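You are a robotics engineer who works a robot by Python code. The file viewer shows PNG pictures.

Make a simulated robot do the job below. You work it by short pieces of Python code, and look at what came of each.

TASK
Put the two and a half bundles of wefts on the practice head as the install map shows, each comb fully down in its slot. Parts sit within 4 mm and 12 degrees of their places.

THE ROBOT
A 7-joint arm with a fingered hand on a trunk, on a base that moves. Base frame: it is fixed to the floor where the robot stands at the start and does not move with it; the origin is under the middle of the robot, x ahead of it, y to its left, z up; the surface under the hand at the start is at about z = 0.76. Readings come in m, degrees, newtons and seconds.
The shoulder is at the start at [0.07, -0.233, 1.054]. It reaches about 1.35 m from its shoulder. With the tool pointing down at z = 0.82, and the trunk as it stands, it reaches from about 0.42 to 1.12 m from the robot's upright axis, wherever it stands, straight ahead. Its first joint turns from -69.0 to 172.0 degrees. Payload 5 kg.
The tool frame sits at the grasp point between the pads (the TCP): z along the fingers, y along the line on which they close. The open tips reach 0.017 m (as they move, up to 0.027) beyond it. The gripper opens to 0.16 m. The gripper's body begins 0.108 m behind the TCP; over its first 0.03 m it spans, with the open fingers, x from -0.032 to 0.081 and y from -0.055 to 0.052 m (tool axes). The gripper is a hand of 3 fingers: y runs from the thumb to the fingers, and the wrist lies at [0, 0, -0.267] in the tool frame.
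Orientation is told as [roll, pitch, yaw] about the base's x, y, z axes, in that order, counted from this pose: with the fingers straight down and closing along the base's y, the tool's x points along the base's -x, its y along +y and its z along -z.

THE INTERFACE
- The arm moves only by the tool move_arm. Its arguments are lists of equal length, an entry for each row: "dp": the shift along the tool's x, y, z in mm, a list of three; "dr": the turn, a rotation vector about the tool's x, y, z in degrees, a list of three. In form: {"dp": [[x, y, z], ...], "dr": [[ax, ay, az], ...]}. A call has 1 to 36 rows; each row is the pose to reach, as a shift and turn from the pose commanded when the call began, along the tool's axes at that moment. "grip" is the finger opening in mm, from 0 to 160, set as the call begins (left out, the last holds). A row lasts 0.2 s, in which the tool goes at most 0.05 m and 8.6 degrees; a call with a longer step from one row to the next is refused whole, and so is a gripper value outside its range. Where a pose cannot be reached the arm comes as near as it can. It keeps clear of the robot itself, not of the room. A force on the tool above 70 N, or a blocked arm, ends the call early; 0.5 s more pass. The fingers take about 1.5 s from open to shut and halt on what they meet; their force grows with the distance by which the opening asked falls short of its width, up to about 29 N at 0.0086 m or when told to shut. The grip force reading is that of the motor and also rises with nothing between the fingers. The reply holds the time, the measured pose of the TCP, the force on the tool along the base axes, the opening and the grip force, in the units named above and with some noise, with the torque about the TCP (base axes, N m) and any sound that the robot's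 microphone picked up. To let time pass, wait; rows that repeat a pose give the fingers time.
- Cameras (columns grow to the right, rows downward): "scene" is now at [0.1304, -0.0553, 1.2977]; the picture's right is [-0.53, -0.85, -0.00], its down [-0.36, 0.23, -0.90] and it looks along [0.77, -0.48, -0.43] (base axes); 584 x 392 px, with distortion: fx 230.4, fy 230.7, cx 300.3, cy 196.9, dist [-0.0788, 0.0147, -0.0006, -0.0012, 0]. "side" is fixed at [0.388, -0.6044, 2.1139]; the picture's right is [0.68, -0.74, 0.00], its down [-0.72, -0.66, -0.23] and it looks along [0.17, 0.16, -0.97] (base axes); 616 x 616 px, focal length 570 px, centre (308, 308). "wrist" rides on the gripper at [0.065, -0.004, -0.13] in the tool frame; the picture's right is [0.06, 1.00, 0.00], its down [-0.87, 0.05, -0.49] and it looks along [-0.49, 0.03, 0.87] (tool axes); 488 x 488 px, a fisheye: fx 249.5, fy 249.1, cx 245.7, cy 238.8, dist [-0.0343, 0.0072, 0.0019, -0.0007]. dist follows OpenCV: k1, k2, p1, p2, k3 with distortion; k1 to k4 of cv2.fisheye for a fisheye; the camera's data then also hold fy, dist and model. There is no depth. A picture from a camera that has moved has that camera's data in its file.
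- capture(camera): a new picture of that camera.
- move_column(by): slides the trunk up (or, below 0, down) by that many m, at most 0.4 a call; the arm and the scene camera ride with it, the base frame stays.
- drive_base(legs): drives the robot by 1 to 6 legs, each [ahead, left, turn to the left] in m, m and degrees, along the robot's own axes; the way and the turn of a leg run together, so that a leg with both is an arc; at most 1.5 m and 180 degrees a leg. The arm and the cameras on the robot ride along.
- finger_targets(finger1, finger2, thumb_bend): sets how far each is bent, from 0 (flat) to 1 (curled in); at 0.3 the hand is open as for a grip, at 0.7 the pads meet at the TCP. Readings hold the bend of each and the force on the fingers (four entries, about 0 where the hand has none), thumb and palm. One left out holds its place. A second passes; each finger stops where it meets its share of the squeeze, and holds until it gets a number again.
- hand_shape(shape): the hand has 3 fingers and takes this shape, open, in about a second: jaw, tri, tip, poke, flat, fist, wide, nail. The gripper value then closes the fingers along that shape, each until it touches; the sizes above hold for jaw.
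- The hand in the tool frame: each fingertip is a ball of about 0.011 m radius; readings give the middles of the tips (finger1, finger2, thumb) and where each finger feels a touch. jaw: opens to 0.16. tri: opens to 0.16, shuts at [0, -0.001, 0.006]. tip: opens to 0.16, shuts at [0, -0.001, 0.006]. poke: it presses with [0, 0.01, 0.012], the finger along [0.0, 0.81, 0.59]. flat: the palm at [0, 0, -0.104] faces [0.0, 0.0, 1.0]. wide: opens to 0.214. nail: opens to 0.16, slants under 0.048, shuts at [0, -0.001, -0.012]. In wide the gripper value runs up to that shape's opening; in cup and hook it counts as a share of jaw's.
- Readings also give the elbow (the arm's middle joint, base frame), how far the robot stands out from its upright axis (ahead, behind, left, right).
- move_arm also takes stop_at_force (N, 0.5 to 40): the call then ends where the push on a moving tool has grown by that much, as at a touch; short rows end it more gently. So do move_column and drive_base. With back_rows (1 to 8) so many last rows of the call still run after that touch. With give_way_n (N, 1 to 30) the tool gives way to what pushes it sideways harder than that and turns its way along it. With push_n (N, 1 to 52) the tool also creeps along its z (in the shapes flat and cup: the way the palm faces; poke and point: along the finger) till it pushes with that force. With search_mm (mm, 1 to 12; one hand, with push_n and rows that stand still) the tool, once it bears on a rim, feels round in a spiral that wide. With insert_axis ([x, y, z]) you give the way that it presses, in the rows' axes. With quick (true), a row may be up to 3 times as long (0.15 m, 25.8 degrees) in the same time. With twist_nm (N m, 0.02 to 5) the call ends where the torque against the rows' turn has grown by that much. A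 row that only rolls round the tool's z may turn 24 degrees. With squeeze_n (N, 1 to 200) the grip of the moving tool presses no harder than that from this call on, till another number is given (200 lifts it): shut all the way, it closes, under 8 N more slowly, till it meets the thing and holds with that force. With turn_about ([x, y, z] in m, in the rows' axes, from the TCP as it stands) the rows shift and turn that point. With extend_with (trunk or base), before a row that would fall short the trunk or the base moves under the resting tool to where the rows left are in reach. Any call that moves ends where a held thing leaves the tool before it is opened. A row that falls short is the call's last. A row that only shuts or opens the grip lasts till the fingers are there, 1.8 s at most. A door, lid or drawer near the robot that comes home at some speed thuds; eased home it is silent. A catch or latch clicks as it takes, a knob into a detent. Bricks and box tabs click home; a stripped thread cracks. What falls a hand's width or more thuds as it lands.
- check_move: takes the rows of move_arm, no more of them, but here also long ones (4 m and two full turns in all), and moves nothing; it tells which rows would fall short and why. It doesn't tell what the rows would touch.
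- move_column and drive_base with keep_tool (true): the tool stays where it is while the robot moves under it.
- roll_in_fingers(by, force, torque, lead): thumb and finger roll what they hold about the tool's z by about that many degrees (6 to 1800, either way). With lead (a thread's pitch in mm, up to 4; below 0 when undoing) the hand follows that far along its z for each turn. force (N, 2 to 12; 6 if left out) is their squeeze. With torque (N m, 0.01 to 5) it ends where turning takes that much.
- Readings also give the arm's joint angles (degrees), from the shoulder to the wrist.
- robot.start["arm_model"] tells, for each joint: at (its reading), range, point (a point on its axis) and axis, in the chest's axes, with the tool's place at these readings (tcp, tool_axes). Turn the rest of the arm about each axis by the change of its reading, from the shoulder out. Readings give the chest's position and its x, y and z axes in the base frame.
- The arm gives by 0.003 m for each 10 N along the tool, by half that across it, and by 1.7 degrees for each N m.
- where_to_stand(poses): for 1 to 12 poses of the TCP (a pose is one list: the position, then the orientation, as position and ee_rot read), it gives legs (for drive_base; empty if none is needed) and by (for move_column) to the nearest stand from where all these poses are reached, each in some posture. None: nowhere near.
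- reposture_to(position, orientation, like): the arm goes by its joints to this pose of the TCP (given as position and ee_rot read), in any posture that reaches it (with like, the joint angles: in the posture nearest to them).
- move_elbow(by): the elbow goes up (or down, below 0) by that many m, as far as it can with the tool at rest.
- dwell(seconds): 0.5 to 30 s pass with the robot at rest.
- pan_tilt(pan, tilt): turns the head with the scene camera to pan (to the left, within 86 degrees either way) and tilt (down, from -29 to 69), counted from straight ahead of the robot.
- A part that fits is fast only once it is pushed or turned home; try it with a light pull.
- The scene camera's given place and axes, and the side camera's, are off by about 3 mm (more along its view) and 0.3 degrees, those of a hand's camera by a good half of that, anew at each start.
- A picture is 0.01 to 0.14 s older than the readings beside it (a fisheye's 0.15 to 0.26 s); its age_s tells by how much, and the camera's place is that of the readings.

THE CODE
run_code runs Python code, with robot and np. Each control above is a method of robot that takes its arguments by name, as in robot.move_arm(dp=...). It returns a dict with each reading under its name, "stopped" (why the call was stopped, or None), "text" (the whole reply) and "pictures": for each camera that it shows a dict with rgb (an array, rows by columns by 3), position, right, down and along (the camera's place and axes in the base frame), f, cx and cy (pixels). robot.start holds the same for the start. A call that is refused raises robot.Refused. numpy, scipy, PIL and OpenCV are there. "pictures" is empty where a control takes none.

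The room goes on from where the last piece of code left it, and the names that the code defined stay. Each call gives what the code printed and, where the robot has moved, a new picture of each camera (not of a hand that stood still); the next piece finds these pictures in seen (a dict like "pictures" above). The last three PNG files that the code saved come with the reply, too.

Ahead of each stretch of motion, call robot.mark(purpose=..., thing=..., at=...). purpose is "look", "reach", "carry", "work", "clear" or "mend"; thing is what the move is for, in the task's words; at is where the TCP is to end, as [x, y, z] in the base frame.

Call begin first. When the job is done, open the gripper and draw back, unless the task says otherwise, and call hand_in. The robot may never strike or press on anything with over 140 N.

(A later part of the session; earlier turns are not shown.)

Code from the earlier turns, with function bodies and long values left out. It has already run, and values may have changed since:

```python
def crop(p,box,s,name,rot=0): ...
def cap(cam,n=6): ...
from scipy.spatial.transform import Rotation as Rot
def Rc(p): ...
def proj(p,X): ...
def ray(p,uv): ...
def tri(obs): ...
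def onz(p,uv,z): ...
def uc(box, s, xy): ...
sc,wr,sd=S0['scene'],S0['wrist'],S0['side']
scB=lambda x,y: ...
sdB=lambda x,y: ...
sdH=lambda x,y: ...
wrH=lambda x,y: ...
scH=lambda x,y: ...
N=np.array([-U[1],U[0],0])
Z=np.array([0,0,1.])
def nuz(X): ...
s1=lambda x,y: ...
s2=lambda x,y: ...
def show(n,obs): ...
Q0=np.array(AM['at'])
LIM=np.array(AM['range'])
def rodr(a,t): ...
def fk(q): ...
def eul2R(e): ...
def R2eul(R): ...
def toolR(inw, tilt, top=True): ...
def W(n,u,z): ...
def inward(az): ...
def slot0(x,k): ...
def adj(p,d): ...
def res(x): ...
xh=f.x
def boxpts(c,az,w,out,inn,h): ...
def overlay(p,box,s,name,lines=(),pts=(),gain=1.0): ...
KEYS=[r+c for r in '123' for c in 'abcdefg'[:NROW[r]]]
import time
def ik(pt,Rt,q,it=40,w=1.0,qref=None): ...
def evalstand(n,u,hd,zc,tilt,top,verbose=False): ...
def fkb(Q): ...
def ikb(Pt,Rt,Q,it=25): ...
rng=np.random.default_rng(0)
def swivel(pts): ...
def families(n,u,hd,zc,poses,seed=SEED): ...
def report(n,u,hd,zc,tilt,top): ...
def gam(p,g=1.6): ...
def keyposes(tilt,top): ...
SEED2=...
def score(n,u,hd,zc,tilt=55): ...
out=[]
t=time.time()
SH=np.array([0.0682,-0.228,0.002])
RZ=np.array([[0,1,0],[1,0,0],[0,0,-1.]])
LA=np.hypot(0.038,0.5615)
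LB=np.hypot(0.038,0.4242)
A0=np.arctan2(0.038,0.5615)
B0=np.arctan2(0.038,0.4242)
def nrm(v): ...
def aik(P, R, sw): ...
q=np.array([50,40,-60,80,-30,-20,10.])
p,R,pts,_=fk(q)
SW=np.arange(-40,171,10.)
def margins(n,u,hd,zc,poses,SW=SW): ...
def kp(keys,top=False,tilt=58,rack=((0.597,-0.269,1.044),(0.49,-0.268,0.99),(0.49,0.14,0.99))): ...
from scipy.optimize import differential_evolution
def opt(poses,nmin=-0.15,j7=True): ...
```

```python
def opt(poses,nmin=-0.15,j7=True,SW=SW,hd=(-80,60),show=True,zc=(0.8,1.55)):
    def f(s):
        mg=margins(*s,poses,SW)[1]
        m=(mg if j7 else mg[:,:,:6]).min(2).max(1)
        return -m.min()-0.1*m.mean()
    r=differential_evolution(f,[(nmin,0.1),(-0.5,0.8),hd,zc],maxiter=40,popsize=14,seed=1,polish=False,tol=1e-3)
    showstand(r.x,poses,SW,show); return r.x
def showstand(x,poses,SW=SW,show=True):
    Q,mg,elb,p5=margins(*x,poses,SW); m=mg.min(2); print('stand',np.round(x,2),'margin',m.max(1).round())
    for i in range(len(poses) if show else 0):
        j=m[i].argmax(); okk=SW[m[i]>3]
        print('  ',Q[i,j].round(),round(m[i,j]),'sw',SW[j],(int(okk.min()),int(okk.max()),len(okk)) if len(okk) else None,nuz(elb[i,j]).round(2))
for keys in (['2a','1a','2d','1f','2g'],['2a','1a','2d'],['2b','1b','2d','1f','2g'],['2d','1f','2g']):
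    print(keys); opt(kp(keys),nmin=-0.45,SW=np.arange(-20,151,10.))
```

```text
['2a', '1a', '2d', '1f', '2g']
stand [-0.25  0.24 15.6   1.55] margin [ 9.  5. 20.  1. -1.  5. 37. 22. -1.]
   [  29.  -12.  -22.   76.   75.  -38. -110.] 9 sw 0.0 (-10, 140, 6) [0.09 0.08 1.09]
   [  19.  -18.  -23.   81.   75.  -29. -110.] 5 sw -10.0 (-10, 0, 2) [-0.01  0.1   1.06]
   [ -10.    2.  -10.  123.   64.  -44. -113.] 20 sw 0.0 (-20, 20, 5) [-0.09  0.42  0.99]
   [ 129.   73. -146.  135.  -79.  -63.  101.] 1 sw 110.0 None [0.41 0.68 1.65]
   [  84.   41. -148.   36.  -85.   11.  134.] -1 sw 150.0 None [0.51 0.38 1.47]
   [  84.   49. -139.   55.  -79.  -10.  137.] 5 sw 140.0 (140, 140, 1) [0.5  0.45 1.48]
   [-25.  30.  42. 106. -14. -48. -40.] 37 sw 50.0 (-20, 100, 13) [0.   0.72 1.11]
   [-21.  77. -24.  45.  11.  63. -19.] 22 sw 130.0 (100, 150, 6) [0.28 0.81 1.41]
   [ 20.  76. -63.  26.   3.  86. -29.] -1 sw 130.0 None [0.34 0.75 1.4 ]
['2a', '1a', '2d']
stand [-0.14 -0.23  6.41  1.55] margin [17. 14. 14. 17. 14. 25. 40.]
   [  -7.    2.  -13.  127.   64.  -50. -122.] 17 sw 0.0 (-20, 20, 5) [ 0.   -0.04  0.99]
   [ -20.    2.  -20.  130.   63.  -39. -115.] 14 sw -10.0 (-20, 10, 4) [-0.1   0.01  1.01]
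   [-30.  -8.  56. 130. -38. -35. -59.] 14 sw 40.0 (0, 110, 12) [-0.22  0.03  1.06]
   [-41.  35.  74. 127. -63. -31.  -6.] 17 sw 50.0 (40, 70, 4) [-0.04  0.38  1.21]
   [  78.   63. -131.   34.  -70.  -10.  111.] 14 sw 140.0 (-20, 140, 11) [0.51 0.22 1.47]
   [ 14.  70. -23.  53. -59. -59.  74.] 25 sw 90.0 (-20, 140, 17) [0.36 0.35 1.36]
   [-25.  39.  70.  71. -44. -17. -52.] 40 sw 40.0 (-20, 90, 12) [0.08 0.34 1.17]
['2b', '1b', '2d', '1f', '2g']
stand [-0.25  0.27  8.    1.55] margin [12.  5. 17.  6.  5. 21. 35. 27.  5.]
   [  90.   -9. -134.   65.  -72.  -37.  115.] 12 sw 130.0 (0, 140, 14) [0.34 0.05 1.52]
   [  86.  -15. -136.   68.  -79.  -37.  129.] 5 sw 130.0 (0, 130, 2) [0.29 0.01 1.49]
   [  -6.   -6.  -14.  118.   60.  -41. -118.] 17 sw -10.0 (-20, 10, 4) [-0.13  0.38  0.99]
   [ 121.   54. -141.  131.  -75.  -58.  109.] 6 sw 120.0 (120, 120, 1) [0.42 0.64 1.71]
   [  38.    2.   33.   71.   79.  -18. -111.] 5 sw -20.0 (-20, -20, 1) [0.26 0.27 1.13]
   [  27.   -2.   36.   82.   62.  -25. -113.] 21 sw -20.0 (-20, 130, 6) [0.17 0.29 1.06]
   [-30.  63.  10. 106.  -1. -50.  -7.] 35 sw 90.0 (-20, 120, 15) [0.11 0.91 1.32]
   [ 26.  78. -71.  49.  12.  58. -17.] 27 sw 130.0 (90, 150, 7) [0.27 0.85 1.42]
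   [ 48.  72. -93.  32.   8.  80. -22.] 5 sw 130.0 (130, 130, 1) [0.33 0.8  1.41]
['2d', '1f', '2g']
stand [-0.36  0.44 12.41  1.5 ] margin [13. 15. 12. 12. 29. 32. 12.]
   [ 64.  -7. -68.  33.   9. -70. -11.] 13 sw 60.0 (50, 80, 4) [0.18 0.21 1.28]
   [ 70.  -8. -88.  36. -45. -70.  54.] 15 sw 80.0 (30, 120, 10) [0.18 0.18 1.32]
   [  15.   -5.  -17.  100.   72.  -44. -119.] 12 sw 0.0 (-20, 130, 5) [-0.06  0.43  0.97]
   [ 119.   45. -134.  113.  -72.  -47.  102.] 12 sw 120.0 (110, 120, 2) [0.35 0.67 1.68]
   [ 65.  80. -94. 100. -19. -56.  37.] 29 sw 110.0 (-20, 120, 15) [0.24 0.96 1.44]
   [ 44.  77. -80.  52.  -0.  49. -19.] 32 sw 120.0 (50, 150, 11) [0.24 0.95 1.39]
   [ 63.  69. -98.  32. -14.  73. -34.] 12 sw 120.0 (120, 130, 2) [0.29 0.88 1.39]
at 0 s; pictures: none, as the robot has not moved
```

```python
def rackpose(row,j,tilt=62,top=True): return (W(0.49 if row==0 else 0.598,-0.268+0.0454*j,0.985 if row==0 else 1.04),toolR(N,tilt,top))
def slotpose(k,tilt=62,top=True):
    c,az=slot0(xh,k); return (c+Z*0.01-0.009*inward(az),toolR(inward(az),tilt,top))
def table(x,names,poses,SWs=np.arange(-30,101,10.)):
    Q,mg,elb,p5=margins(*x,poses,SWs); m=mg.min(2); print('stand',x); print('    ',SWs.astype(int))
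    for i,nm in enumerate(names): print(nm,np.clip(m[i],-9,99).round().astype(int),Q[i,m[i].argmax()].round())
names=['F0','F5','F9','B0','B8','up']+KEYS
def allposes(top=True): return [rackpose(0,0,62,top),rackpose(0,5,62,top),rackpose(0,9,62,top),rackpose(1,0,62,top),rackpose(1,8,62,top),(W(0.62,0.3,1.26),toolR(N,62,top))]+[slotpose(k,62 if k[0]!='3' else 50,top) for k in KEYS]
AP=allposes()
def sub(ns): return [AP[names.index(n)] for n in ns]
SWd=np.arange(-10,51,10.)
for ns in (['F0','F9','B0','B8','up','1a','2a','1c','2c','2d'],['F0','F9','B0','B8','up','1c','2c','2d','1d','2e'],['F5','F9','B8','up','1e','1f','2f','2g'],['up','1d','1e','1f','2f','2g']):
    print(ns); opt(sub(ns),nmin=-0.35,SW=SWd,zc=(1.0,1.52))
```

```text
['F0', 'F9', 'B0', 'B8', 'up', '1a', '2a', '1c', '2c', '2d']
stand [ -0.03  -0.38 -16.47   1.52] margin [ 8. 18.  9. 16.  7. 30.  8. 49. 45. 42.]
   [-12.  32. -56. 136.  76. -38.  77.] 8 sw 20.0 (-10, 20, 4) [0.01 0.11 1.03]
   [-23.  -1.  58. 126. -60. -26. 123.] 18 sw 30.0 (10, 50, 5) [-0.14 -0.11  1.  ]
   [ -4.  27. -46. 135.  71. -52.  73.] 9 sw 30.0 (-10, 40, 6) [0.08 0.07 1.01]
   [ -9.  -0.  54. 128. -66. -41. 127.] 16 sw 10.0 (0, 50, 6) [-0.   -0.13  0.96]
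   [-22.  42.  60. 121. -68. -23. 165.] 7 sw 40.0 (30, 50, 3) [-0.02  0.25  1.15]
   [ 37.  19.  37.  52.  54. -22.  82.] 30 sw -10.0 (-10, 50, 7) [0.42 0.   1.12]
   [ 53.  25.  29.  28.  69. -17.  92.] 8 sw -10.0 (-10, 30, 5) [0.51 0.04 1.25]
   [ -1.  37.  46.  69. -32. -23. 119.] 49 sw 30.0 (-10, 50, 7) [0.12 0.2  1.09]
   [ -1.  35.  41.  82. -16. -40. 124.] 45 sw 30.0 (-10, 50, 7) [0.12 0.17 1.08]
   [-10.  53.  40.  62. -42.  -3. 130.] 42 sw 50.0 (-10, 50, 7) [0.09 0.3  1.2 ]
['F0', 'F9', 'B0', 'B8', 'up', '1c', '2c', '2d', '1d', '2e']
stand [ -0.35  -0.02 -17.62   1.52] margin [18. 31. 23. 30. 19. 48. 39. 50. 34. 19.]
   [ 23.  -5. -56.  87.  66. -49.  84.] 18 sw 20.0 (-10, 50, 7) [-0.03  0.1   1.02]
   [  5.  28. -28. 113.  24. -53. 112.] 31 sw 40.0 (-10, 50, 7) [-0.16  0.43  1.02]
   [ 38.   1. -63.  80.  54. -62. 104.] 23 sw 40.0 (0, 50, 6) [0.1  0.14 1.09]
   [ 14.  13. -19. 104.  19. -55.  99.] 30 sw 20.0 (-10, 50, 7) [-0.08  0.29  0.99]
   [ 26.  25.   6. 110. -53. -66. 152.] 19 sw 20.0 (-10, 40, 6) [0.02 0.41 1.08]
   [ 23.  29.   2.  68.   2. -37. 119.] 48 sw 30.0 (-10, 50, 7) [-0.    0.44  1.08]
   [ 31.  16.   8.  68.  30. -43.  92.] 39 sw 10.0 (-10, 50, 7) [0.07 0.32 1.08]
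   [ 24.  29.  17.  70. -24. -35. 115.] 50 sw 20.0 (-10, 50, 7) [-0.    0.46  1.09]
   [ 27.  46.  -8.  54. -30.  -6. 130.] 34 sw 50.0 (-10, 50, 7) [-0.01  0.57  1.18]
   [ 41.  50. -15.  39. -47.   9. 120.] 19 sw 50.0 (-10, 50, 7) [0.05 0.59 1.27]
['F5', 'F9', 'B8', 'up', '1e', '1f', '2f', '2g']
stand [-0.34  0.67 14.92  1.52] margin [ 7.  9. 18.  7. 45. 26. 38.  7.]
   [ 54. -15. -66.  27.  48. -64. 140.] 7 sw 50.0 (30, 50, 3) [0.09 0.4  1.22]
   [ 28. -14. -24.  70.  72. -32.  78.] 9 sw 0.0 (-10, 20, 4) [-0.01  0.52  1.06]
   [ 47.   1. -51.  56.  66. -61. 106.] 18 sw 40.0 (-10, 50, 7) [0.17 0.53 1.15]
   [ 39. -15.  -2.  95.  77. -41.  36.] 7 sw -10.0 (-10, -10, 1) [0.05 0.47 1.12]
   [  1.  29.  27.  89. -39. -27. 122.] 45 sw 30.0 (-10, 50, 7) [0.06 1.   1.04]
   [ 13.  49.  10.  61. -58.   9. 114.] 26 sw 50.0 (10, 50, 5) [0.21 1.08 1.18]
   [  0.  47.  18.  84. -46.  -7. 133.] 38 sw 50.0 (-10, 50, 7) [0.14 1.11 1.15]
   [ 37.  55.  -8.  36. -77.  19.  96.] 7 sw 50.0 (50, 50, 1) [0.31 1.03 1.28]
['up', '1d', '1e', '1f', '2f', '2g']
stand [-0.35  0.8  20.42  1.52] margin [ 8. 37. 50. 33. 38. 15.]
   [ 45. -14.  -0.  82.  76. -36.  45.] 8 sw -10.0 (-10, 0, 2) [0.06 0.53 1.16]
   [  8.  17.   7.  94.  25. -48.  99.] 37 sw 20.0 (-10, 50, 7) [0.05 0.96 1.  ]
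   [  2.  28.  23.  90. -30. -31. 122.] 50 sw 30.0 (-10, 50, 7) [0.09 1.07 1.03]
   [ 10.  48.  10.  66. -51.   5. 120.] 33 sw 50.0 (-10, 50, 7) [0.22 1.15 1.16]
   [  4.  40.  22.  86. -46. -17. 131.] 38 sw 40.0 (-10, 50, 7) [0.16 1.14 1.11]
   [ 28.  54.  -2.  48. -69.  16. 106.] 15 sw 50.0 (30, 50, 3) [0.31 1.11 1.25]
at 0 s; pictures: none, as the robot has not moved
```

```python
ii=[names.index(n) for n in ['F0','F5','F9','B0','B8','up','1a','1b','1c','1d','2a','2b','2c','2d','3a','3d']]
for st in [(-0.14,-0.27,-8,1.454),(-0.14,-0.27,-8,1.53),(-0.2,-0.2,-5,1.53)]:
    table(st,[names[i] for i in ii],[AP[i] for i in ii])
for q in [(0,0),(0,616),(616,616),(0,308),(308,616)]: print(q,nuz(onz(sd,q,0)))
```

```text
stand (-0.14, -0.27, -8, 1.454)
     [-30 -20 -10   0  10  20  30  40  50  60  70  80  90 100]
F0 [ 9  9  9 10  1 -8 -9 -9 -9 -9 -9 -9 -9 -9] [ -9.   7. -37. 134.  74. -43.  54.]
F5 [-8 -2  4  4  4  4  4  4  4  4  4  4  4  4] [ -4.  61. -56. 140.  76. -53. 104.]
F9 [-9 -9 -1  9 10 10  9  9  9  9  9  9  9  9] [-11.  -7.  61. 134. -66. -42. 128.]
B0 [ 0  8 14 14  5 -3 -9 -9 -9 -9 -9 -9 -9 -9] [ -2.  -8. -19. 130.  62. -51.  44.]
B8 [-5  3 12 12 12 12 12 11 11 11 11 11 11 11] [ -1.  -1.  50. 132. -64. -55. 131.]
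up [-9 -9 -9 -9 -9 -7 -7 -8 -6 -4 -2 -3 -9 -9] [ -54.   60.   69.  127.  -47.  -27. -174.]
1a [27 23 20 17 16 15 15 16 16  9  1  7 15 16] [47. 16. 52. 54. 57. -9. 67.]
1b [33 35 39 41 38 35 32 30 28 25 10 -6  5 21] [ 19.  19.  44.  81.  28. -44.  81.]
1c [32 35 38 42 45 48 47 39 31 24 16  8  1 -7] [  1.  32.  54.  80. -30. -37. 117.]
1d [13 13 14 15 17 20 24 29 33 34 35 27 19 10] [-21.  62.  33.  56. -36.  16. 137.]
2a [ 2 -9 -9 -9 -9 -9 -9 -9 -9 -9 -9 -9 -9 -9] [64. 27. 44. 22. 73.  1. 85.]
2b [34 34 31 28 26 26 26 21 15 10  3  9 15 21] [ 42.  11.  56.  77.  46. -26.  51.]
2c [32 32 32 32 32 33 34 35 26 16  6 -4 -3  7] [ -7.  41.  38.  89. -11. -50. 135.]
2d [21 21 23 25 27 31 35 39 32 26 19 12  5 -2] [-12.  48.  52.  75. -45. -18. 133.]
3a [12  9  7  5  4  3  5  8  4  7  6  3  4  5] [ 58.  22.  47.  50.  72. -19.  60.]
3d [ 5  4  4  5  7 10 13 16 21 26 29 22 15  1] [-24.  72.  39.  58. -52.   8. 143.]
stand (-0.14, -0.27, -8, 1.53)
     [-30 -20 -10   0  10  20  30  40  50  60  70  80  90 100]
F0 [12 16 16 17 13  5 -4 -9 -9 -9 -9 -9 -9 -9] [-14.  10. -35. 127.  63. -39.  70.]
F5 [-8 -2  4 11 11 11 11 11 11 11 11 11 12 12] [ -9.  58. -52. 132.  68. -47. 113.]
F9 [-6  3  5  8 12 16 16 16 16 16 16 16 16 16] [-25.  -1.  45. 128. -39. -34. 118.]
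B0 [ 3 11 18 20 20 15  7  0 -8 -9 -9 -9 -9 -9] [ -2.   9. -30. 124.  62. -50.  67.]
B8 [ 4  8 12 17 18 17 17 17 17 17 17 17 17 17] [-11.  -1.  42. 126. -41. -48. 117.]
up [-9 -9 -9 -9 -7  1  5  3  1 -1 -4 -6 -8 -9] [-12.  37.  57. 123. -74. -36. 167.]
1a [26 24 23 22 21 21 22 23 21 14  7  7 14 23] [46. 17. 54. 46. 54. -5. 75.]
1b [33 35 38 41 45 42 40 37 34 27 14  1 -2 13] [ 13.  22.  39.  75.  25. -40.  94.]
1c [39 42 44 47 50 53 52 44 36 28 20 13  5 -3] [  1.  30.  53.  74. -26. -30. 112.]
1d [16 15 15 16 16 18 19 21 23 25 28 29 23 13] [-16.  63.  18.  49. -26.  23. 140.]
2a [-9 -9 -9 -9 -9 -9 -9 -9 -9 -9 -9 -9 -9 -9] [64. 30. 44.  9. 72.  4. 96.]
2b [34 37 36 34 32 32 32 26 21 16 12  4 14 20] [ 34.  14.  50.  71.  45. -27.  65.]
2c [35 37 39 39 40 40 41 41 32 22 13  3 -7  1] [ -6.  38.  35.  84.  -4. -44. 130.]
2d [28 27 28 30 32 35 39 44 38 31 24 17  9  2] [-10.  45.  49.  69. -40. -15. 127.]
3a [16 14 12 11 11 12 15 12  4  6 14 13 11 11] [ 55.  22.  49.  45.  68. -18.  67.]
3d [15 12 11 12 13 15 17 20 24 29 34 26 19 11] [-16.  69.  30.  54. -49.   9. 138.]
stand (-0.2, -0.2, -5, 1.53)
     [-30 -20 -10   0  10  20  30  40  50  60  70  80  90 100]
F0 [ 7 14 21 20 12  4 -4 -9 -9 -9 -9 -9 -9 -9] [-10.  -2. -26. 121.  57. -38.  65.]
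F5 [-1  5 13 14 14 15 15 15 15 15 16 15  7 -1] [-10.  46. -40. 128.  62. -51. 105.]
F9 [-1  1  5  9 14 17 17 17 17 17 17 17 17 17] [-39.  54.  -5. 127.  30. -41. 136.]
B0 [ 0  8 15 22 20 14  7  1 -6 -9 -9 -9 -9 -9] [  2.  -1. -23. 116.  58. -47.  63.]
B8 [ 3  7 13 19 20 20 20 20 19 19 20 20 20 20] [-15.  69. -24. 124.  26. -52. 152.]
up [-9 -9 -9 -9 -4  4  3  1 -2 -5 -7 -6 -4 -9] [ -1.  33.  53. 123. -80. -46. 167.]
1a [16 15 13 13 12 13 14 15 17 12  2  7 16 16] [ 36.  38. -19.  37.  55. -65. 132.]
1b [32 34 38 41 45 42 38 35 32 28 14 -1  2 20] [ 16.  22.  35.  73.  32. -40.  93.]
1c [38 40 42 45 48 52 52 44 35 27 19 11  3 -6] [ -3.  33.  43.  76. -18. -31. 120.]
1d [23 22 22 23 25 27 28 30 31 33 34 28 19 10] [-15.  58.  25.  54. -30.  14. 136.]
2a [-9 -9 -9 -9 -9 -9 -9 -9 -9 -9 -9 -9 -9 -9] [65. 29. 43.  9. 76.  3. 98.]
2b [34 34 31 28 27 26 26 25 19 14  9  8 13 20] [ 37.  14.  47.  67.  50. -23.  66.]
2c [33 35 38 39 39 38 38 38 33 23 12  1 -6  4] [ 15.  19.  51.  84.   6. -46.  88.]
2d [31 33 33 35 37 40 44 43 36 29 21 14  7  0] [ -4.  39.  52.  73. -40. -23. 122.]
3a [14 12 11 10 10 12 -9 -9 -9 -9 -9 13 11 10] [ 59.  24.  47.  37.  70. -15.  73.]
3d [17 14 13 14 15 17 20 23 27 32 28 21 14  6] [-12.  64.  35.  58. -52.  -2. 137.]
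(0, 0) [ 0.139  -1.8647  0.    ]
(0, 616) [-0.5898  0.4969  0.    ]
(616, 616) [1.3097 1.3515 0.    ]
(0, 308) [-0.2718 -0.5334  0.    ]
(308, 616) [0.36   0.9242 0.    ]
at 0 s; pictures: none, as the robot has not moved
```

```python
robot.mark(purpose="look",thing="floor behind the robot, before stepping back",at=[0.4665,-0.6522,1.205])
r=robot.pan_tilt(pan=-86,tilt=45); print(r['text'])
pR=cap('scene',2)
def footprint(n,u,rad=0.28,z=0):
    a=np.linspace(0,2*np.pi,37); P=[W(n+rad*np.cos(t),u+rad*np.sin(t),z) for t in a]; return [(P[i],P[i+1]) for i in range(36)]
def vis(p,L): return [l for l in L if min((np.array(l[:2])-p['position'])@p['along']/np.linalg.norm(np.array(l[:2])-p['position'],axis=1))>0.5]
overlay(pR,(0,0,584,392),2,'a.png',vis(pR,footprint(-0.31,-0.05)+footprint(-0.3,0.75)+footprint(-0.1,0.75)))
```

```text
time: 1.6
position: [0.4663, -0.652, 1.2047]
ee_rot: [0.1, 0.2, 0.0]
wrist_force: [0.1, -0.8, -0.9]
ft_torque: [-0.02, 0.01, 0.0]
width: 0.1599
finger_force: 0.1
shape: jaw
bend: [0.3, 0.3, 0.3]
finger forces: [0.0, 0.1, 0.1, 0.0, 0.0, 0.1]
fingertips: [[0.0153, 0.09, 0.0071], [-0.0149, 0.09, 0.0071], [0.0001, -0.0921, 0.005]]
joint angles: [9.2, 147.0, -7.2, 100.4, -83.8, 55.9, 4.9]
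elbow: [0.0325, -0.5406, 1.5197]
trunk travel left (down, up): [-0.444, 0.496]
robot x, y, heading: [-0.0014, 0.0011, -0.1]
stands out: [0.511, 0.28, 0.28, 0.758]
chest position: [0.0022, -0.0043, 1.0543]
chest axes: [[1.0, 0.0, -0.0017], [0.0, 1.0, 0.0051], [0.0017, -0.0051, 1.0]]
head pan, tilt: [-85.9, 45.0]
at 2 s; pictures: scene, wrist, side, a.png
```

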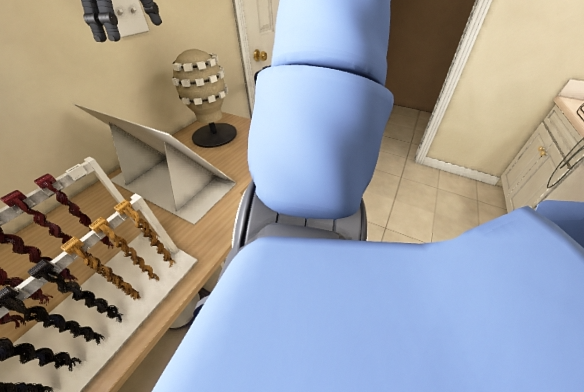

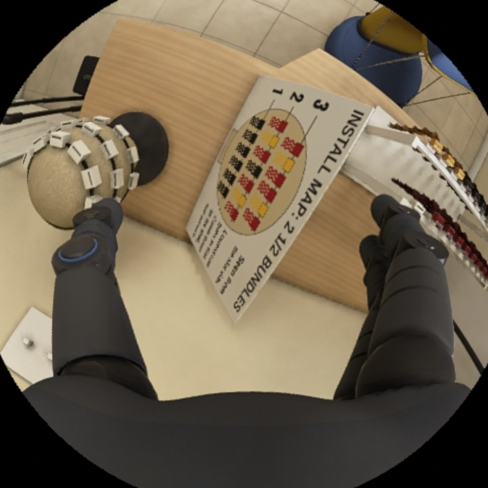

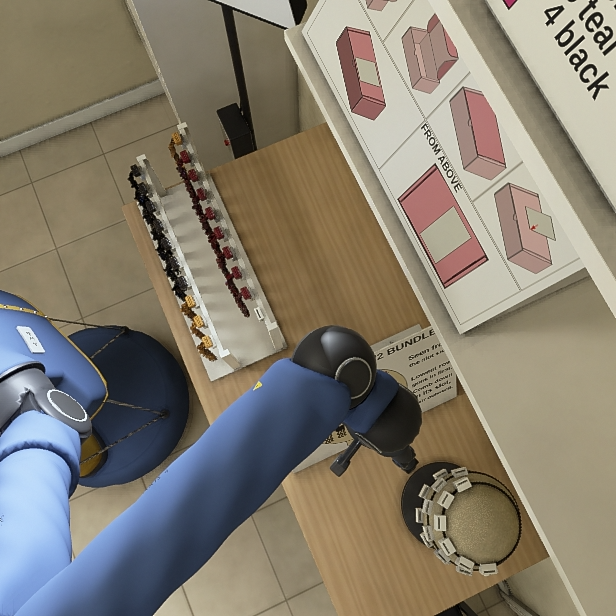

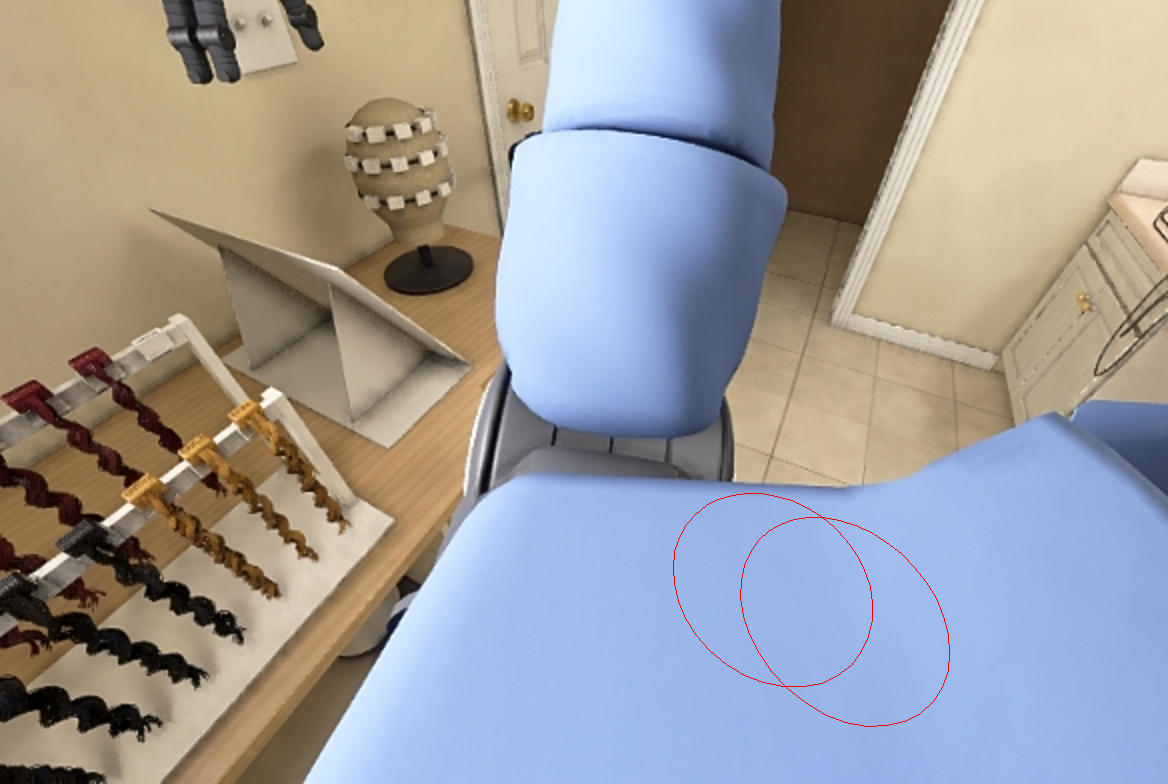

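```python
for q in [(832,325),(1000,372),(1014,425),(770,455),(880,485)]: print(q,nuz(onz(pR,s2(*q),0)))
def armpts(q,st):
    Rb=Rot.from_euler('z',st[2],degrees=True).as_matrix(); o=W(st[0],st[1],st[3])
    p,R,pts,_=fk(q); return Rb@p+o,Rb@R,pts@Rb.T+o
for st in [(-0.25,-0.3,-10,1.454),(-0.25,-0.3,-10,1.53),(-0.3,-0.2,-10,1.53)]:
    table(st,['F0','F5','F9','up0','up','1b','1c','1d'],sub(['F0','F5','F9'])+[(W(0.5,-0.2,1.25),toolR(N,62))]+sub(['up','1b','1c','1d']))
st=(-0.25,-0.3,-10,1.53)
pre=(W(0.487-0.07,-0.268,0.985+0.07),toolR(N,62))
Q,mg,_,_=margins(*st,[pre],np.array([10.,20,30])); print(Q.round(),mg.min(2))
qb=Q[0,1]
for s in np.linspace(0,1,9):
    p,R,pts=armpts(Q0+(qb-Q0)*s,st); print(round(s,2),nuz(p).round(2),'elbow',nuz(pts[3]).round(2),'p6',nuz(pts[5]).round(2))
```

```text
(832, 325) [-0.0876  2.0791  0.    ]
(1000, 372) [-0.8147  2.093   0.    ]
(1014, 425) [-0.8329  1.7609  0.    ]
(770, 455) [0.0073 1.1824 0.    ]
(880, 485) [-0.3592  1.2253  0.    ]
stand (-0.25, -0.3, -10, 1.454)
     [-30 -20 -10   0  10  20  30  40  50  60  70  80  90 100]
F0 [ 2 10 17 17 18 17 10  2 -6 -9 -9 -9 -9 -9] [ -2.   9. -28. 126.  60. -53.  65.]
F5 [-1  5 11 13 13 13 13 13 13 13 13 14 14 14] [  5.  68. -49. 130.  41. -58. 139.]
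F9 [-1  7 14 21 20 20 20 20 19 19 19 19 19 15] [ -1.  -1.  55. 123. -62. -48. 122.]
up0 [-9 -9 -9 -9 -9 -9 -9 -9 -9 -9 -9 -9 -9 -9] [ 31. -31.   7. 143. 106. -56. -38.]
up [-9 -9 -9 -9 -5  3  3  0 -3 -6 -6 -2 -9 -9] [  4.  48.  43. 110. -74. -38. 169.]
1b [40 40 40 40 40 40 39 36 32 18  4 -6  9 22] [ 25.  33.  22.  60.  25. -43. 105.]
1c [39 42 42 42 42 42 42 41 32 24 15  6 -2 -5] [ 31.  26.  65.  62. -21. -43.  74.]
1d [-9 -9 -9 -9 -9 -9 -9 -9 -9 -9 -9  6 10  9] [ 28.  70. -34.  30. -21.  33. 152.]
stand (-0.25, -0.3, -10, 1.53)
     [-30 -20 -10   0  10  20  30  40  50  60  70  80  90 100]
F0 [ 4 12 19 24 24 24 23 17 11  4 -2 -8 -9 -9] [ -3.  17. -33. 120.  55. -48.  82.]
F5 [-2  4 10 17 20 20 20 20 20 20 20 20 20 21] [  4.  63. -53. 123.  44. -52. 137.]
F9 [ 8 11 14 18 23 26 26 26 26 25 25 25 25 21] [-14.   6.  41. 118. -39. -39. 117.]
up0 [-6 -9 -9 -9 -9 -9 -9 -9 -9 -9 -9 -9 -9 -9] [ 19. -29.   5. 140.  86. -62. -15.]
up [-9 -9 -9 -3  5 12 14 10  6  2 -2 -6 -6 -9] [ -0.  42.  43. 109. -66. -39. 158.]
1b [33 32 32 32 32 32 33 33 32 20  7 -6  4 17] [ 21.  40.   6.  53.  19. -42. 129.]
1c [34 34 34 34 34 34 34 35 35 27 18 10  1 -8] [  7.  49.  17.  55. -15. -17. 136.]
1d [-9 -9 -9 -9 -9 -9 -9 -9 -9 -9 -9 -9 -9 -9] [ 36.  53.  79.   9. -45. -39.  49.]
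stand (-0.3, -0.2, -10, 1.53)
     [-30 -20 -10   0  10  20  30  40  50  60  70  80  90 100]
F0 [ 2  9 16 23 27 22 16 11  6  1 -4 -9 -9 -9] [  4.   6. -34. 110.  57. -46.  76.]
F5 [ 1  8 15 22 24 24 25 25 25 25 25 25 25 23] [ 13.  51. -57. 119.  47. -58. 127.]
F9 [ 3  8 13 19 25 26 26 26 26 26 26 26 26 21] [-13.   9.  24. 118. -19. -44. 111.]
up0 [-8 -1 -5 -9 -9 -9 -9 -9 -9 -9 -9 -9 -9 -9] [ 18. -24.  -9. 130.  81. -55.   7.]
up [-9 -8 -2  4 10 15 11  7  3 -2 -6 -5  0 -9] [ 12.  34.  35. 111. -68. -51. 157.]
1b [33 32 32 32 32 32 33 33 33 20  6 -6  9 25] [ 27.  37.  -3.  53.  27. -46. 128.]
1c [40 41 41 41 41 41 41 41 34 25 16  7 -2 -5] [ 12.  42.  17.  61. -11. -26. 129.]
1d [ 4  2 -9 -9 -9 -9  1  4  7 10 13 15 16  7] [ 27.  64. -36.  36. -14.  25. 155.]
[[[ -6.  12. -36. 132.  70. -49.  61.]
  [ -1.  18. -43. 132.  79. -50.  62.]
  [  5.  24. -51. 131.  88. -52.  63.]]] [[12.1776  5.0515 -3.896 ]]
0.0 [0.35 0.22 1.69] elbow [-0.1   0.21  2.  ] p6 [0.34 0.22 1.96]
0.12 [0.44 0.24 1.51] elbow [-0.05  0.33  1.9 ] p6 [0.41 0.28 1.78]
0.25 [0.52 0.17 1.36] elbow [-0.01  0.4   1.76] p6 [0.44 0.27 1.59]
0.38 [0.57 0.05 1.26] elbow [0.02 0.44 1.61] p6 [0.45 0.22 1.42]
0.5 [ 0.59 -0.06  1.22] elbow [0.03 0.44 1.45] p6 [0.42 0.12 1.3 ]
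0.62 [ 0.6  -0.13  1.22] elbow [0.03 0.39 1.3 ] p6 [0.37 0.02 1.22]
0.75 [ 0.57 -0.16  1.2 ] elbow [0.   0.31 1.16] p6 [ 0.32 -0.09  1.18]
0.88 [ 0.52 -0.19  1.13] elbow [-0.03  0.19  1.06] p6 [ 0.25 -0.18  1.17]
1.0 [ 0.42 -0.27  1.06] elbow [-0.08  0.05  0.99] p6 [ 0.18 -0.27  1.18]
at 2 s; pictures: none, as the robot has not moved
```

```python
LAST={'r':r}
def brief(r,extra=()):
    print('t',r['time'],'nuz',nuz(np.array(r['position'])).round(4),'F',r['wrist_force'],'w',r['width'],'ff',r['finger_force'],'q',r['joint angles'],'stop',r['stopped'],*[ (k,r.get(k)) for k in extra])
def stand_now():
    r=LAST['r']; x,y,h=r['robot x, y, heading']; a=nuz(np.array([x,y,0])); return (a[0],a[1],h,r['chest position'][2])
def drive_to(n,u,hd,**kw):
    x,y,h=LAST['r']['robot x, y, heading']; d=(W(n,u,0)-np.array([x,y,0])); d=Rot.from_euler('z',-h,degrees=True).apply(d)[:2]
    th=np.radians(hd-h)
    if abs(th)>1e-3: d=np.linalg.solve(np.array([[np.sin(th),np.cos(th)-1],[1-np.cos(th),np.sin(th)]])/th,d)
    r=robot.drive_base(legs=[[float(d[0]),float(d[1]),float(hd-h)]],**kw); LAST['r']=r; brief(r); print('stand',np.round(stand_now(),3)); return r
pre=(W(0.46,-0.268,1.10),toolR(N,62))
robot.mark(purpose="reach",thing="first black weft",at=[float(v) for v in pre[0]])
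LAST['r']=robot.pan_tilt(pan=-25,tilt=48)
r=drive_to(-0.3,-0.2,-10); print(r['text'])
```

```text
t 6.2 nuz [0.3051 0.3317 1.204 ] F [-0.5, 0.0, -0.2] w 0.16 ff 0.1 q [9.1, 146.9, -7.2, 100.4, -83.8, 55.9, 4.8] stop None
stand [ -0.296  -0.194 -10.3     1.054]
time: 6.2
position: [0.15, -0.425, 1.204]
ee_rot: [0.1, 0.1, -10.0]
wrist_force: [-0.5, 0.0, -0.2]
ft_torque: [0.03, 0.01, 0.04]
width: 0.16
finger_force: 0.1
shape: jaw
bend: [0.3, 0.3, 0.3]
finger forces: [0.0, 0.0, 0.1, 0.1, 0.1, 0.0]
fingertips: [[0.0154, 0.0898, 0.0061], [-0.0152, 0.0906, 0.0059], [0.0001, -0.0921, 0.005]]
joint angles: [9.1, 146.9, -7.2, 100.4, -83.8, 55.9, 4.8]
elbow: [-0.2587, -0.2414, 1.5238]
trunk travel left (down, up): [-0.444, 0.496]
robot x, y, heading: [-0.1958, 0.2953, -10.3]
stands out: [0.511, 0.28, 0.28, 0.758]
chest position: [-0.1957, 0.2926, 1.0541]
chest axes: [[0.9846, -0.1747, -0.0018], [0.1747, 0.9846, 0.0052], [0.0008, -0.0054, 1.0]]
head pan, tilt: [-24.9, 48.0]
at 6 s; pictures: scene, wrist, side
```

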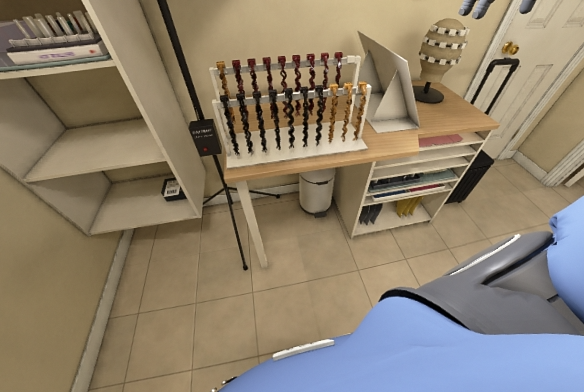

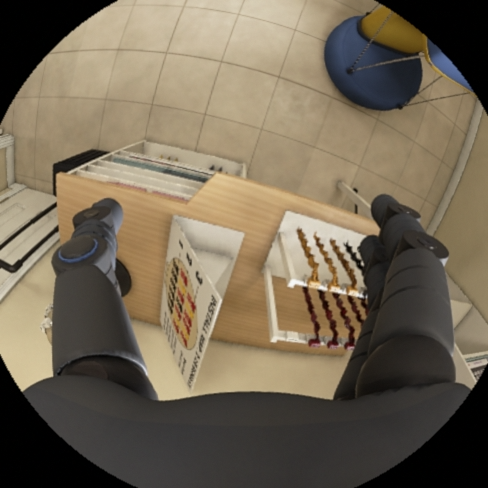

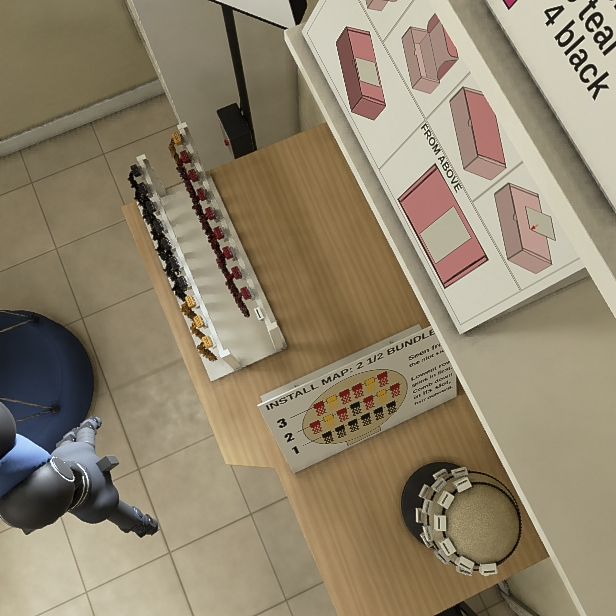

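```python
S1={c:cap(c,4) for c in ['scene','wrist','side']}
r=robot.move_column(by=0.4); LAST['r']=r; brief(r)
r=robot.move_column(by=0.07); LAST['r']=r; brief(r)
st=stand_now(); pre=(W(0.45,-0.255,1.08),toolR(N,60))
Q,mg,_,_=margins(*st,[pre],np.array([0,10.,20,30])); print(Q.round(),mg.min(2))
qb=Q[0,1]; qa=np.array(r['joint angles'])
for s in np.linspace(0,1,9):
    p,R,pts=armpts(qa+(qb-qa)*s,st); print(round(s,2),nuz(p).round(2),'elbow',nuz(pts[3]).round(2),'p6',nuz(pts[5]).round(2))
```

```text
t 11.6 nuz [0.3042 0.3312 1.6024] F [-0.8, 1.0, 0.5] w 0.16 ff 0.0 q [9.2, 146.9, -7.1, 100.6, -83.7, 55.9, 5.1] stop None
t 13.0 nuz [0.3037 0.3338 1.6731] F [0.3, -0.1, -0.8] w 0.1599 ff 0.1 q [9.2, 146.9, -7.1, 100.6, -83.8, 55.9, 5.0] stop None
[[[  5.  -3. -32. 122.  73. -50.  48.]
  [  9.   3. -38. 122.  81. -53.  50.]
  [ 13.   9. -45. 121.  89. -56.  52.]
  [ 18.  15. -53. 121.  96. -59.  54.]]] [[ 10.7116   2.9609  -5.1192 -12.0803]]
0.0 [0.3  0.32 1.68] elbow [-0.15  0.32  1.99] p6 [0.3  0.32 1.95]
0.12 [0.41 0.35 1.51] elbow [-0.1   0.45  1.88] p6 [0.36 0.39 1.77]
0.25 [0.5  0.28 1.37] elbow [-0.06  0.52  1.72] p6 [0.41 0.39 1.59]
0.38 [0.58 0.16 1.29] elbow [-0.02  0.55  1.55] p6 [0.42 0.33 1.42]
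0.5 [0.62 0.06 1.26] elbow [-0.    0.53  1.38] p6 [0.42 0.23 1.3 ]
0.62 [ 0.63 -0.01  1.26] elbow [0.01 0.45 1.22] p6 [0.39 0.11 1.22]
0.75 [ 0.61 -0.05  1.22] elbow [-0.    0.32  1.09] p6 [ 0.35 -0.02  1.18]
0.88 [ 0.55 -0.12  1.15] elbow [-0.03  0.17  1.01] p6 [ 0.29 -0.14  1.18]
1.0 [ 0.45 -0.25  1.08] elbow [-0.06  0.    0.97] p6 [ 0.22 -0.25  1.21]
at 13 s; pictures: scene, wrist, side
```

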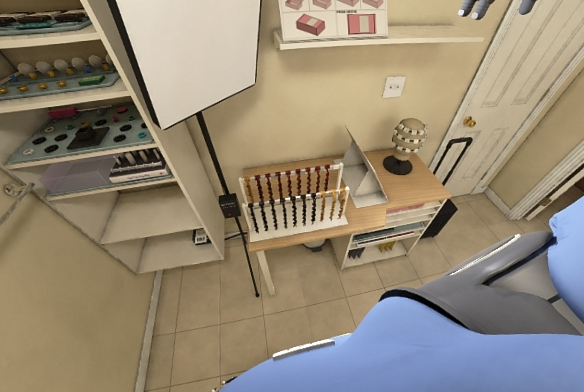

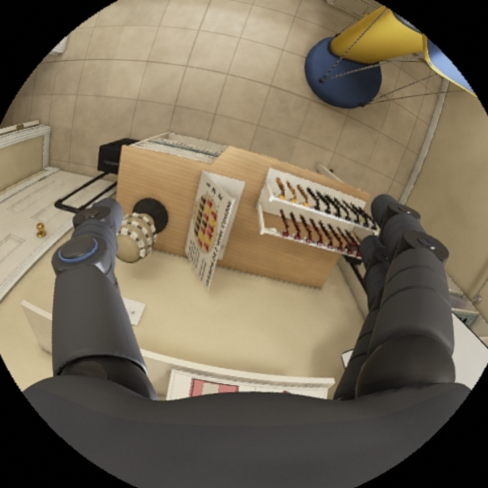

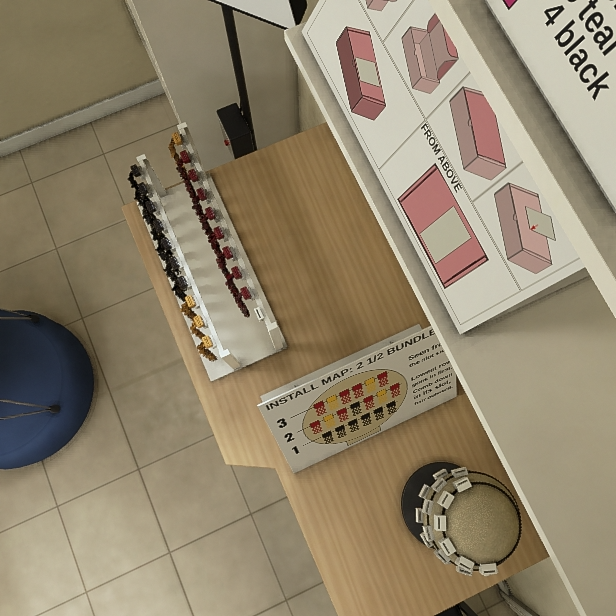

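```python
pre=(W(0.42,-0.258,1.055),toolR(N,62))
Q,mg,_,_=margins(*st,[pre],np.array([0,10.,20,30])); print(Q.round(),mg.min(2))
qb=Q[0,1]
robot.mark(purpose="reach",thing="first black weft",at=[float(v) for v in pre[0]])
r=robot.reposture_to(position=[float(v) for v in pre[0]],orientation=[float(v) for v in R2eul(pre[1])],like=[float(v) for v in qb]); LAST['r']=r; print(r['text'])
w1=cap('wrist',4); crop(gam(w1,1.2),(0,0,488,488),2.5,'a.png')
```

```text
[[[  0.  -0. -35. 123.  70. -46.  55.]
  [  5.   6. -42. 122.  78. -48.  57.]
  [ 10.  11. -49. 122.  86. -51.  58.]
  [ 15.  16. -57. 122.  94. -54.  60.]]] [[14.0675  6.138  -2.0373 -9.6938]]
time: 23.0
position: [0.487, 0.0722, 1.0545]
ee_rot: [-0.5, 61.7, 156.3]
wrist_force: [0.2, -0.1, 0.2]
ft_torque: [0.01, 0.02, -0.02]
width: 0.16
finger_force: 0.1
shape: jaw
bend: [0.3, 0.3, 0.3]
finger forces: [0.0, 0.0, 0.0, 0.0, 0.0, 0.1]
fingertips: [[0.0154, 0.0898, 0.0061], [-0.0152, 0.0906, 0.0059], [0.0001, -0.0921, 0.005]]
joint angles: [41.3, 34.4, -69.4, 123.9, -58.7, -102.8, -130.7]
elbow: [0.1064, -0.2838, 1.1701]
trunk travel left (down, up): [-0.914, 0.026]
robot x, y, heading: [-0.1957, 0.2953, -10.3]
stands out: [0.755, 0.28, 0.28, 0.616]
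chest position: [-0.1924, 0.2932, 1.5251]
chest axes: [[0.9846, -0.1746, -0.0035], [0.1746, 0.9846, 0.0034], [0.0029, -0.004, 1.0]]
head pan, tilt: [-24.9, 48.0]
at 23 s; pictures: scene, wrist, side, a.png
```

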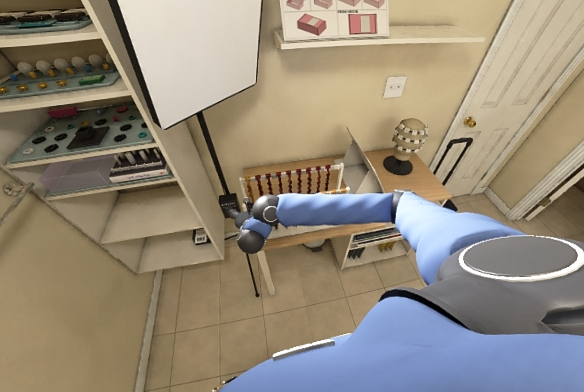

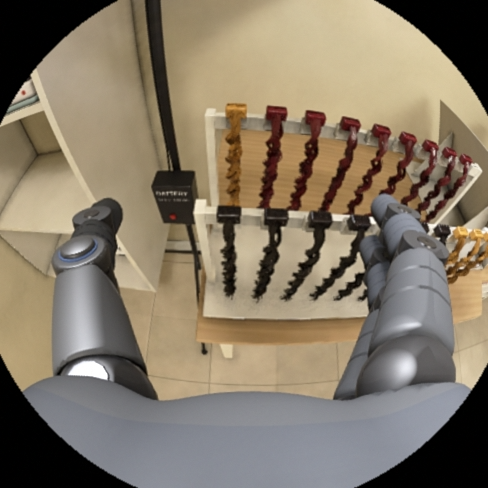

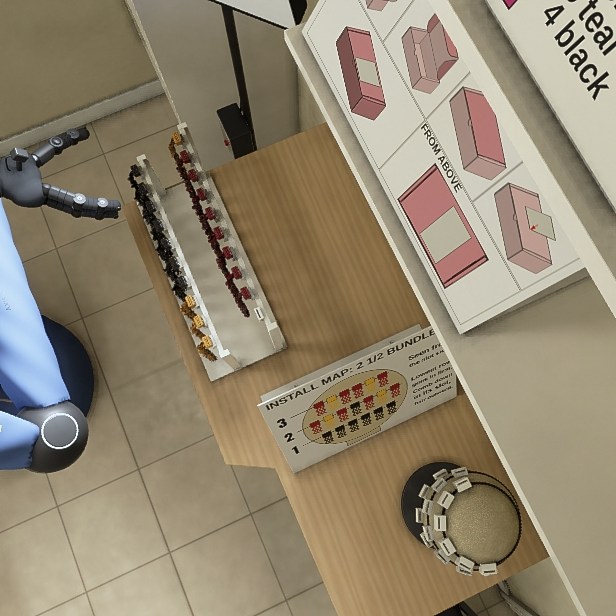

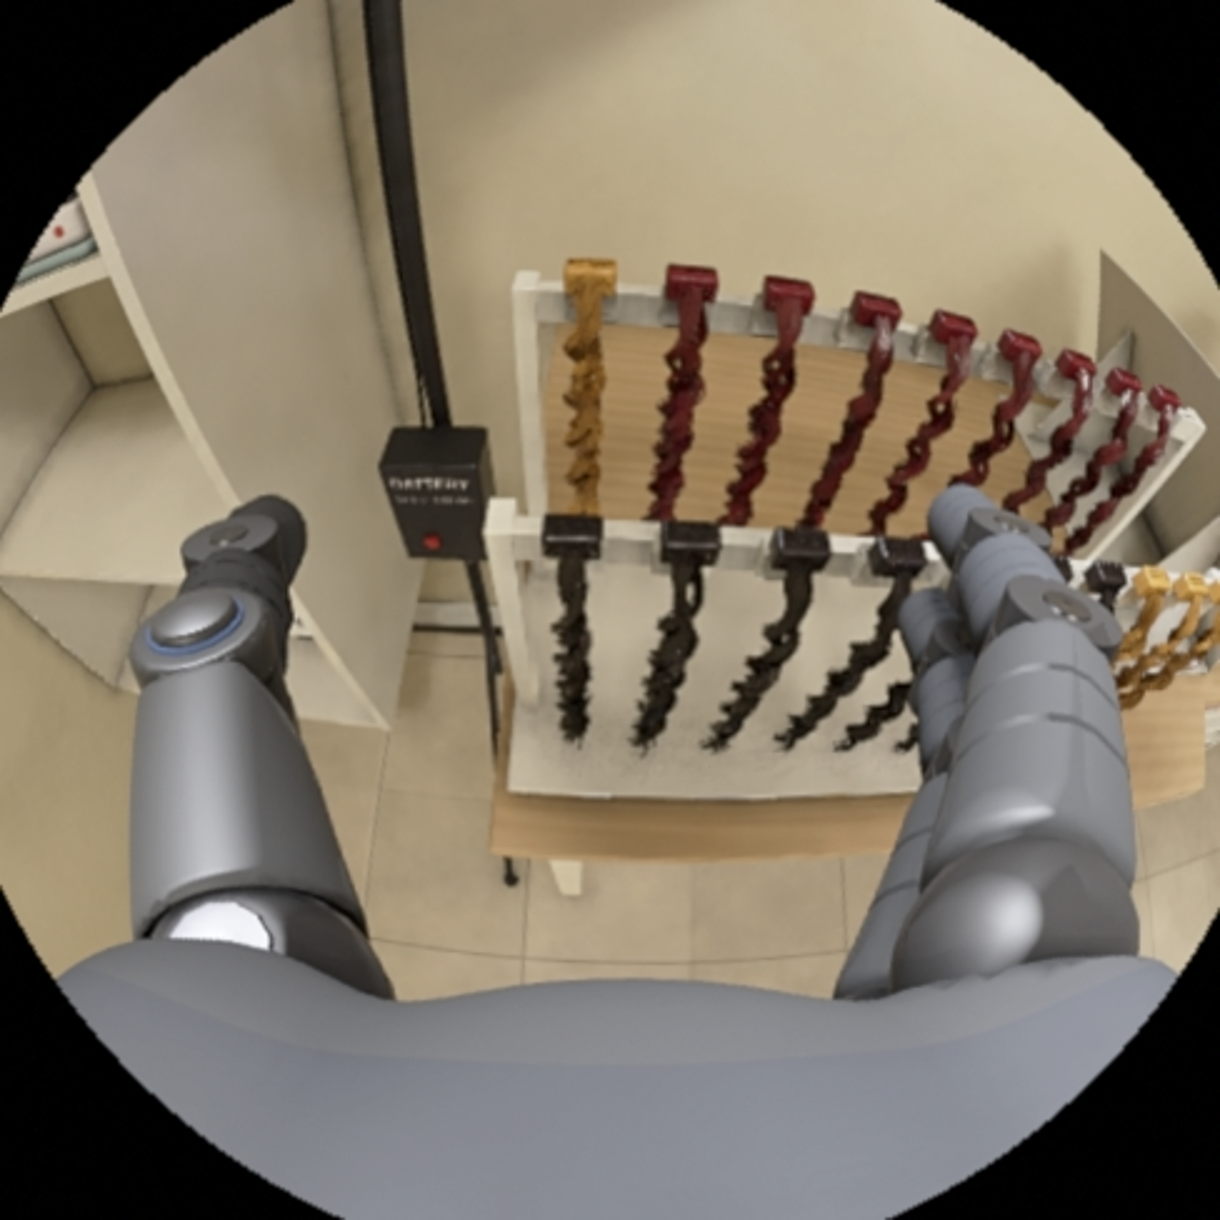

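```python
from scipy.interpolate import PchipInterpolator
def cur():
    r=LAST['r']; return np.array(r['position'],float),eul2R(r['ee_rot'])
def pose5(v): return W(*v[:3]),toolR(inward(v[3]),v[4])
def rows_from(poses,base=None):
    p0,Rr=base if base is not None else cur()
    dp=[[float(x) for x in Rr.T@(p-p0)*1000] for p,R in poses]
    dr=[[float(x) for x in np.degrees(Rot.from_matrix(Rr.T@R).as_rotvec())] for p,R in poses]
    return dp,dr
def chk(way,full=True):
    dp,dr=rows_from([pose5(v) for v in way]); r=robot.check_move(dp=dp,dr=dr); print(r['text']); return r
def slot5(k,out=0.009,up=0.01,tilt=62):
    c,az=slot0(xh,k); return list(nuz(c+Z*up-out*inward(az)))+[az,tilt]
g=[0.487,-0.268,0.985,0,62]
for k in ['1a','1b','1c','1d']:
    s=slot5(k); print(k,np.round(s,3))
    r=chk([g,[0.487,-0.268,1.01,0,62],[0.44,-0.22,1.04,0,62],[0.44,0.0,1.04,0,62],[0.44,0.3,1.08,s[3]*.3,62],[0.55,0.5,1.08,s[3]*.7,62],slot5(k,0.05,0.06),s])
print(r.keys())
def aik2(x,pose,SWs):
    Rb=Rot.from_euler('z',x[2],degrees=True).as_matrix(); o=W(x[0],x[1],x[3]); return None
```

```text
1a [  0.804   0.562   0.965 -84.572  62.   ]
would fall short: row 5, 6, 8 (row 5: joint 3, 5 at its end (1 is at the shoulder); short by 0.196 m and 15.0 degrees; the last pose is in reach with the trunk moved by -0.05 m; with extend_with the robot looks for a place from which the rows are in reach)
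fingertips at the last pose, as now bent (base frame): [[0.43, -0.818, 0.981], [0.435, -0.805, 0.955], [0.606, -0.866, 0.969]]
1b [  0.757   0.58    0.965 -54.779  62.   ]
would fall short: row 5, 6, 7, 8 (row 5: joint 3, 5 at its end (1 is at the shoulder); short by 0.26 m and 14.0 degrees; another posture of the arm reaches the last pose; with extend_with the robot looks for a place from which the rows are in reach)
fingertips at the last pose, as now bent (base frame): [[0.384, -0.863, 0.981], [0.381, -0.849, 0.955], [0.561, -0.817, 0.969]]
1c [  0.724   0.618   0.965 -24.986  62.   ]
would fall short: row 5, 6, 7, 8 (row 5: joint 3, 5 at its end (1 is at the shoulder); short by 0.283 m and 6.0 degrees; another posture of the arm reaches the last pose; with extend_with the robot looks for a place from which the rows are in reach)
fingertips at the last pose, as now bent (base frame): [[0.366, -0.924, 0.982], [0.357, -0.913, 0.955], [0.496, -0.796, 0.969]]
1d [ 0.716  0.668  0.965  4.806 62.   ]
would fall short: row 5, 6, 7, 8 (row 5: joint 3, 5 at its end (1 is at the shoulder); short by 0.293 m and 2.0 degrees; another posture of the arm reaches the last pose; with extend_with the robot looks for a place from which the rows are in reach)
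fingertips at the last pose, as now bent (base frame): [[0.381, -0.986, 0.982], [0.368, -0.982, 0.955], [0.43, -0.811, 0.968]]
dict_keys(['stopped', 'text', 'would fall short', 'fingertips at the last pose, as now bent (base frame)', 'pictures'])
at 23 s; pictures: scene, wrist, side
```

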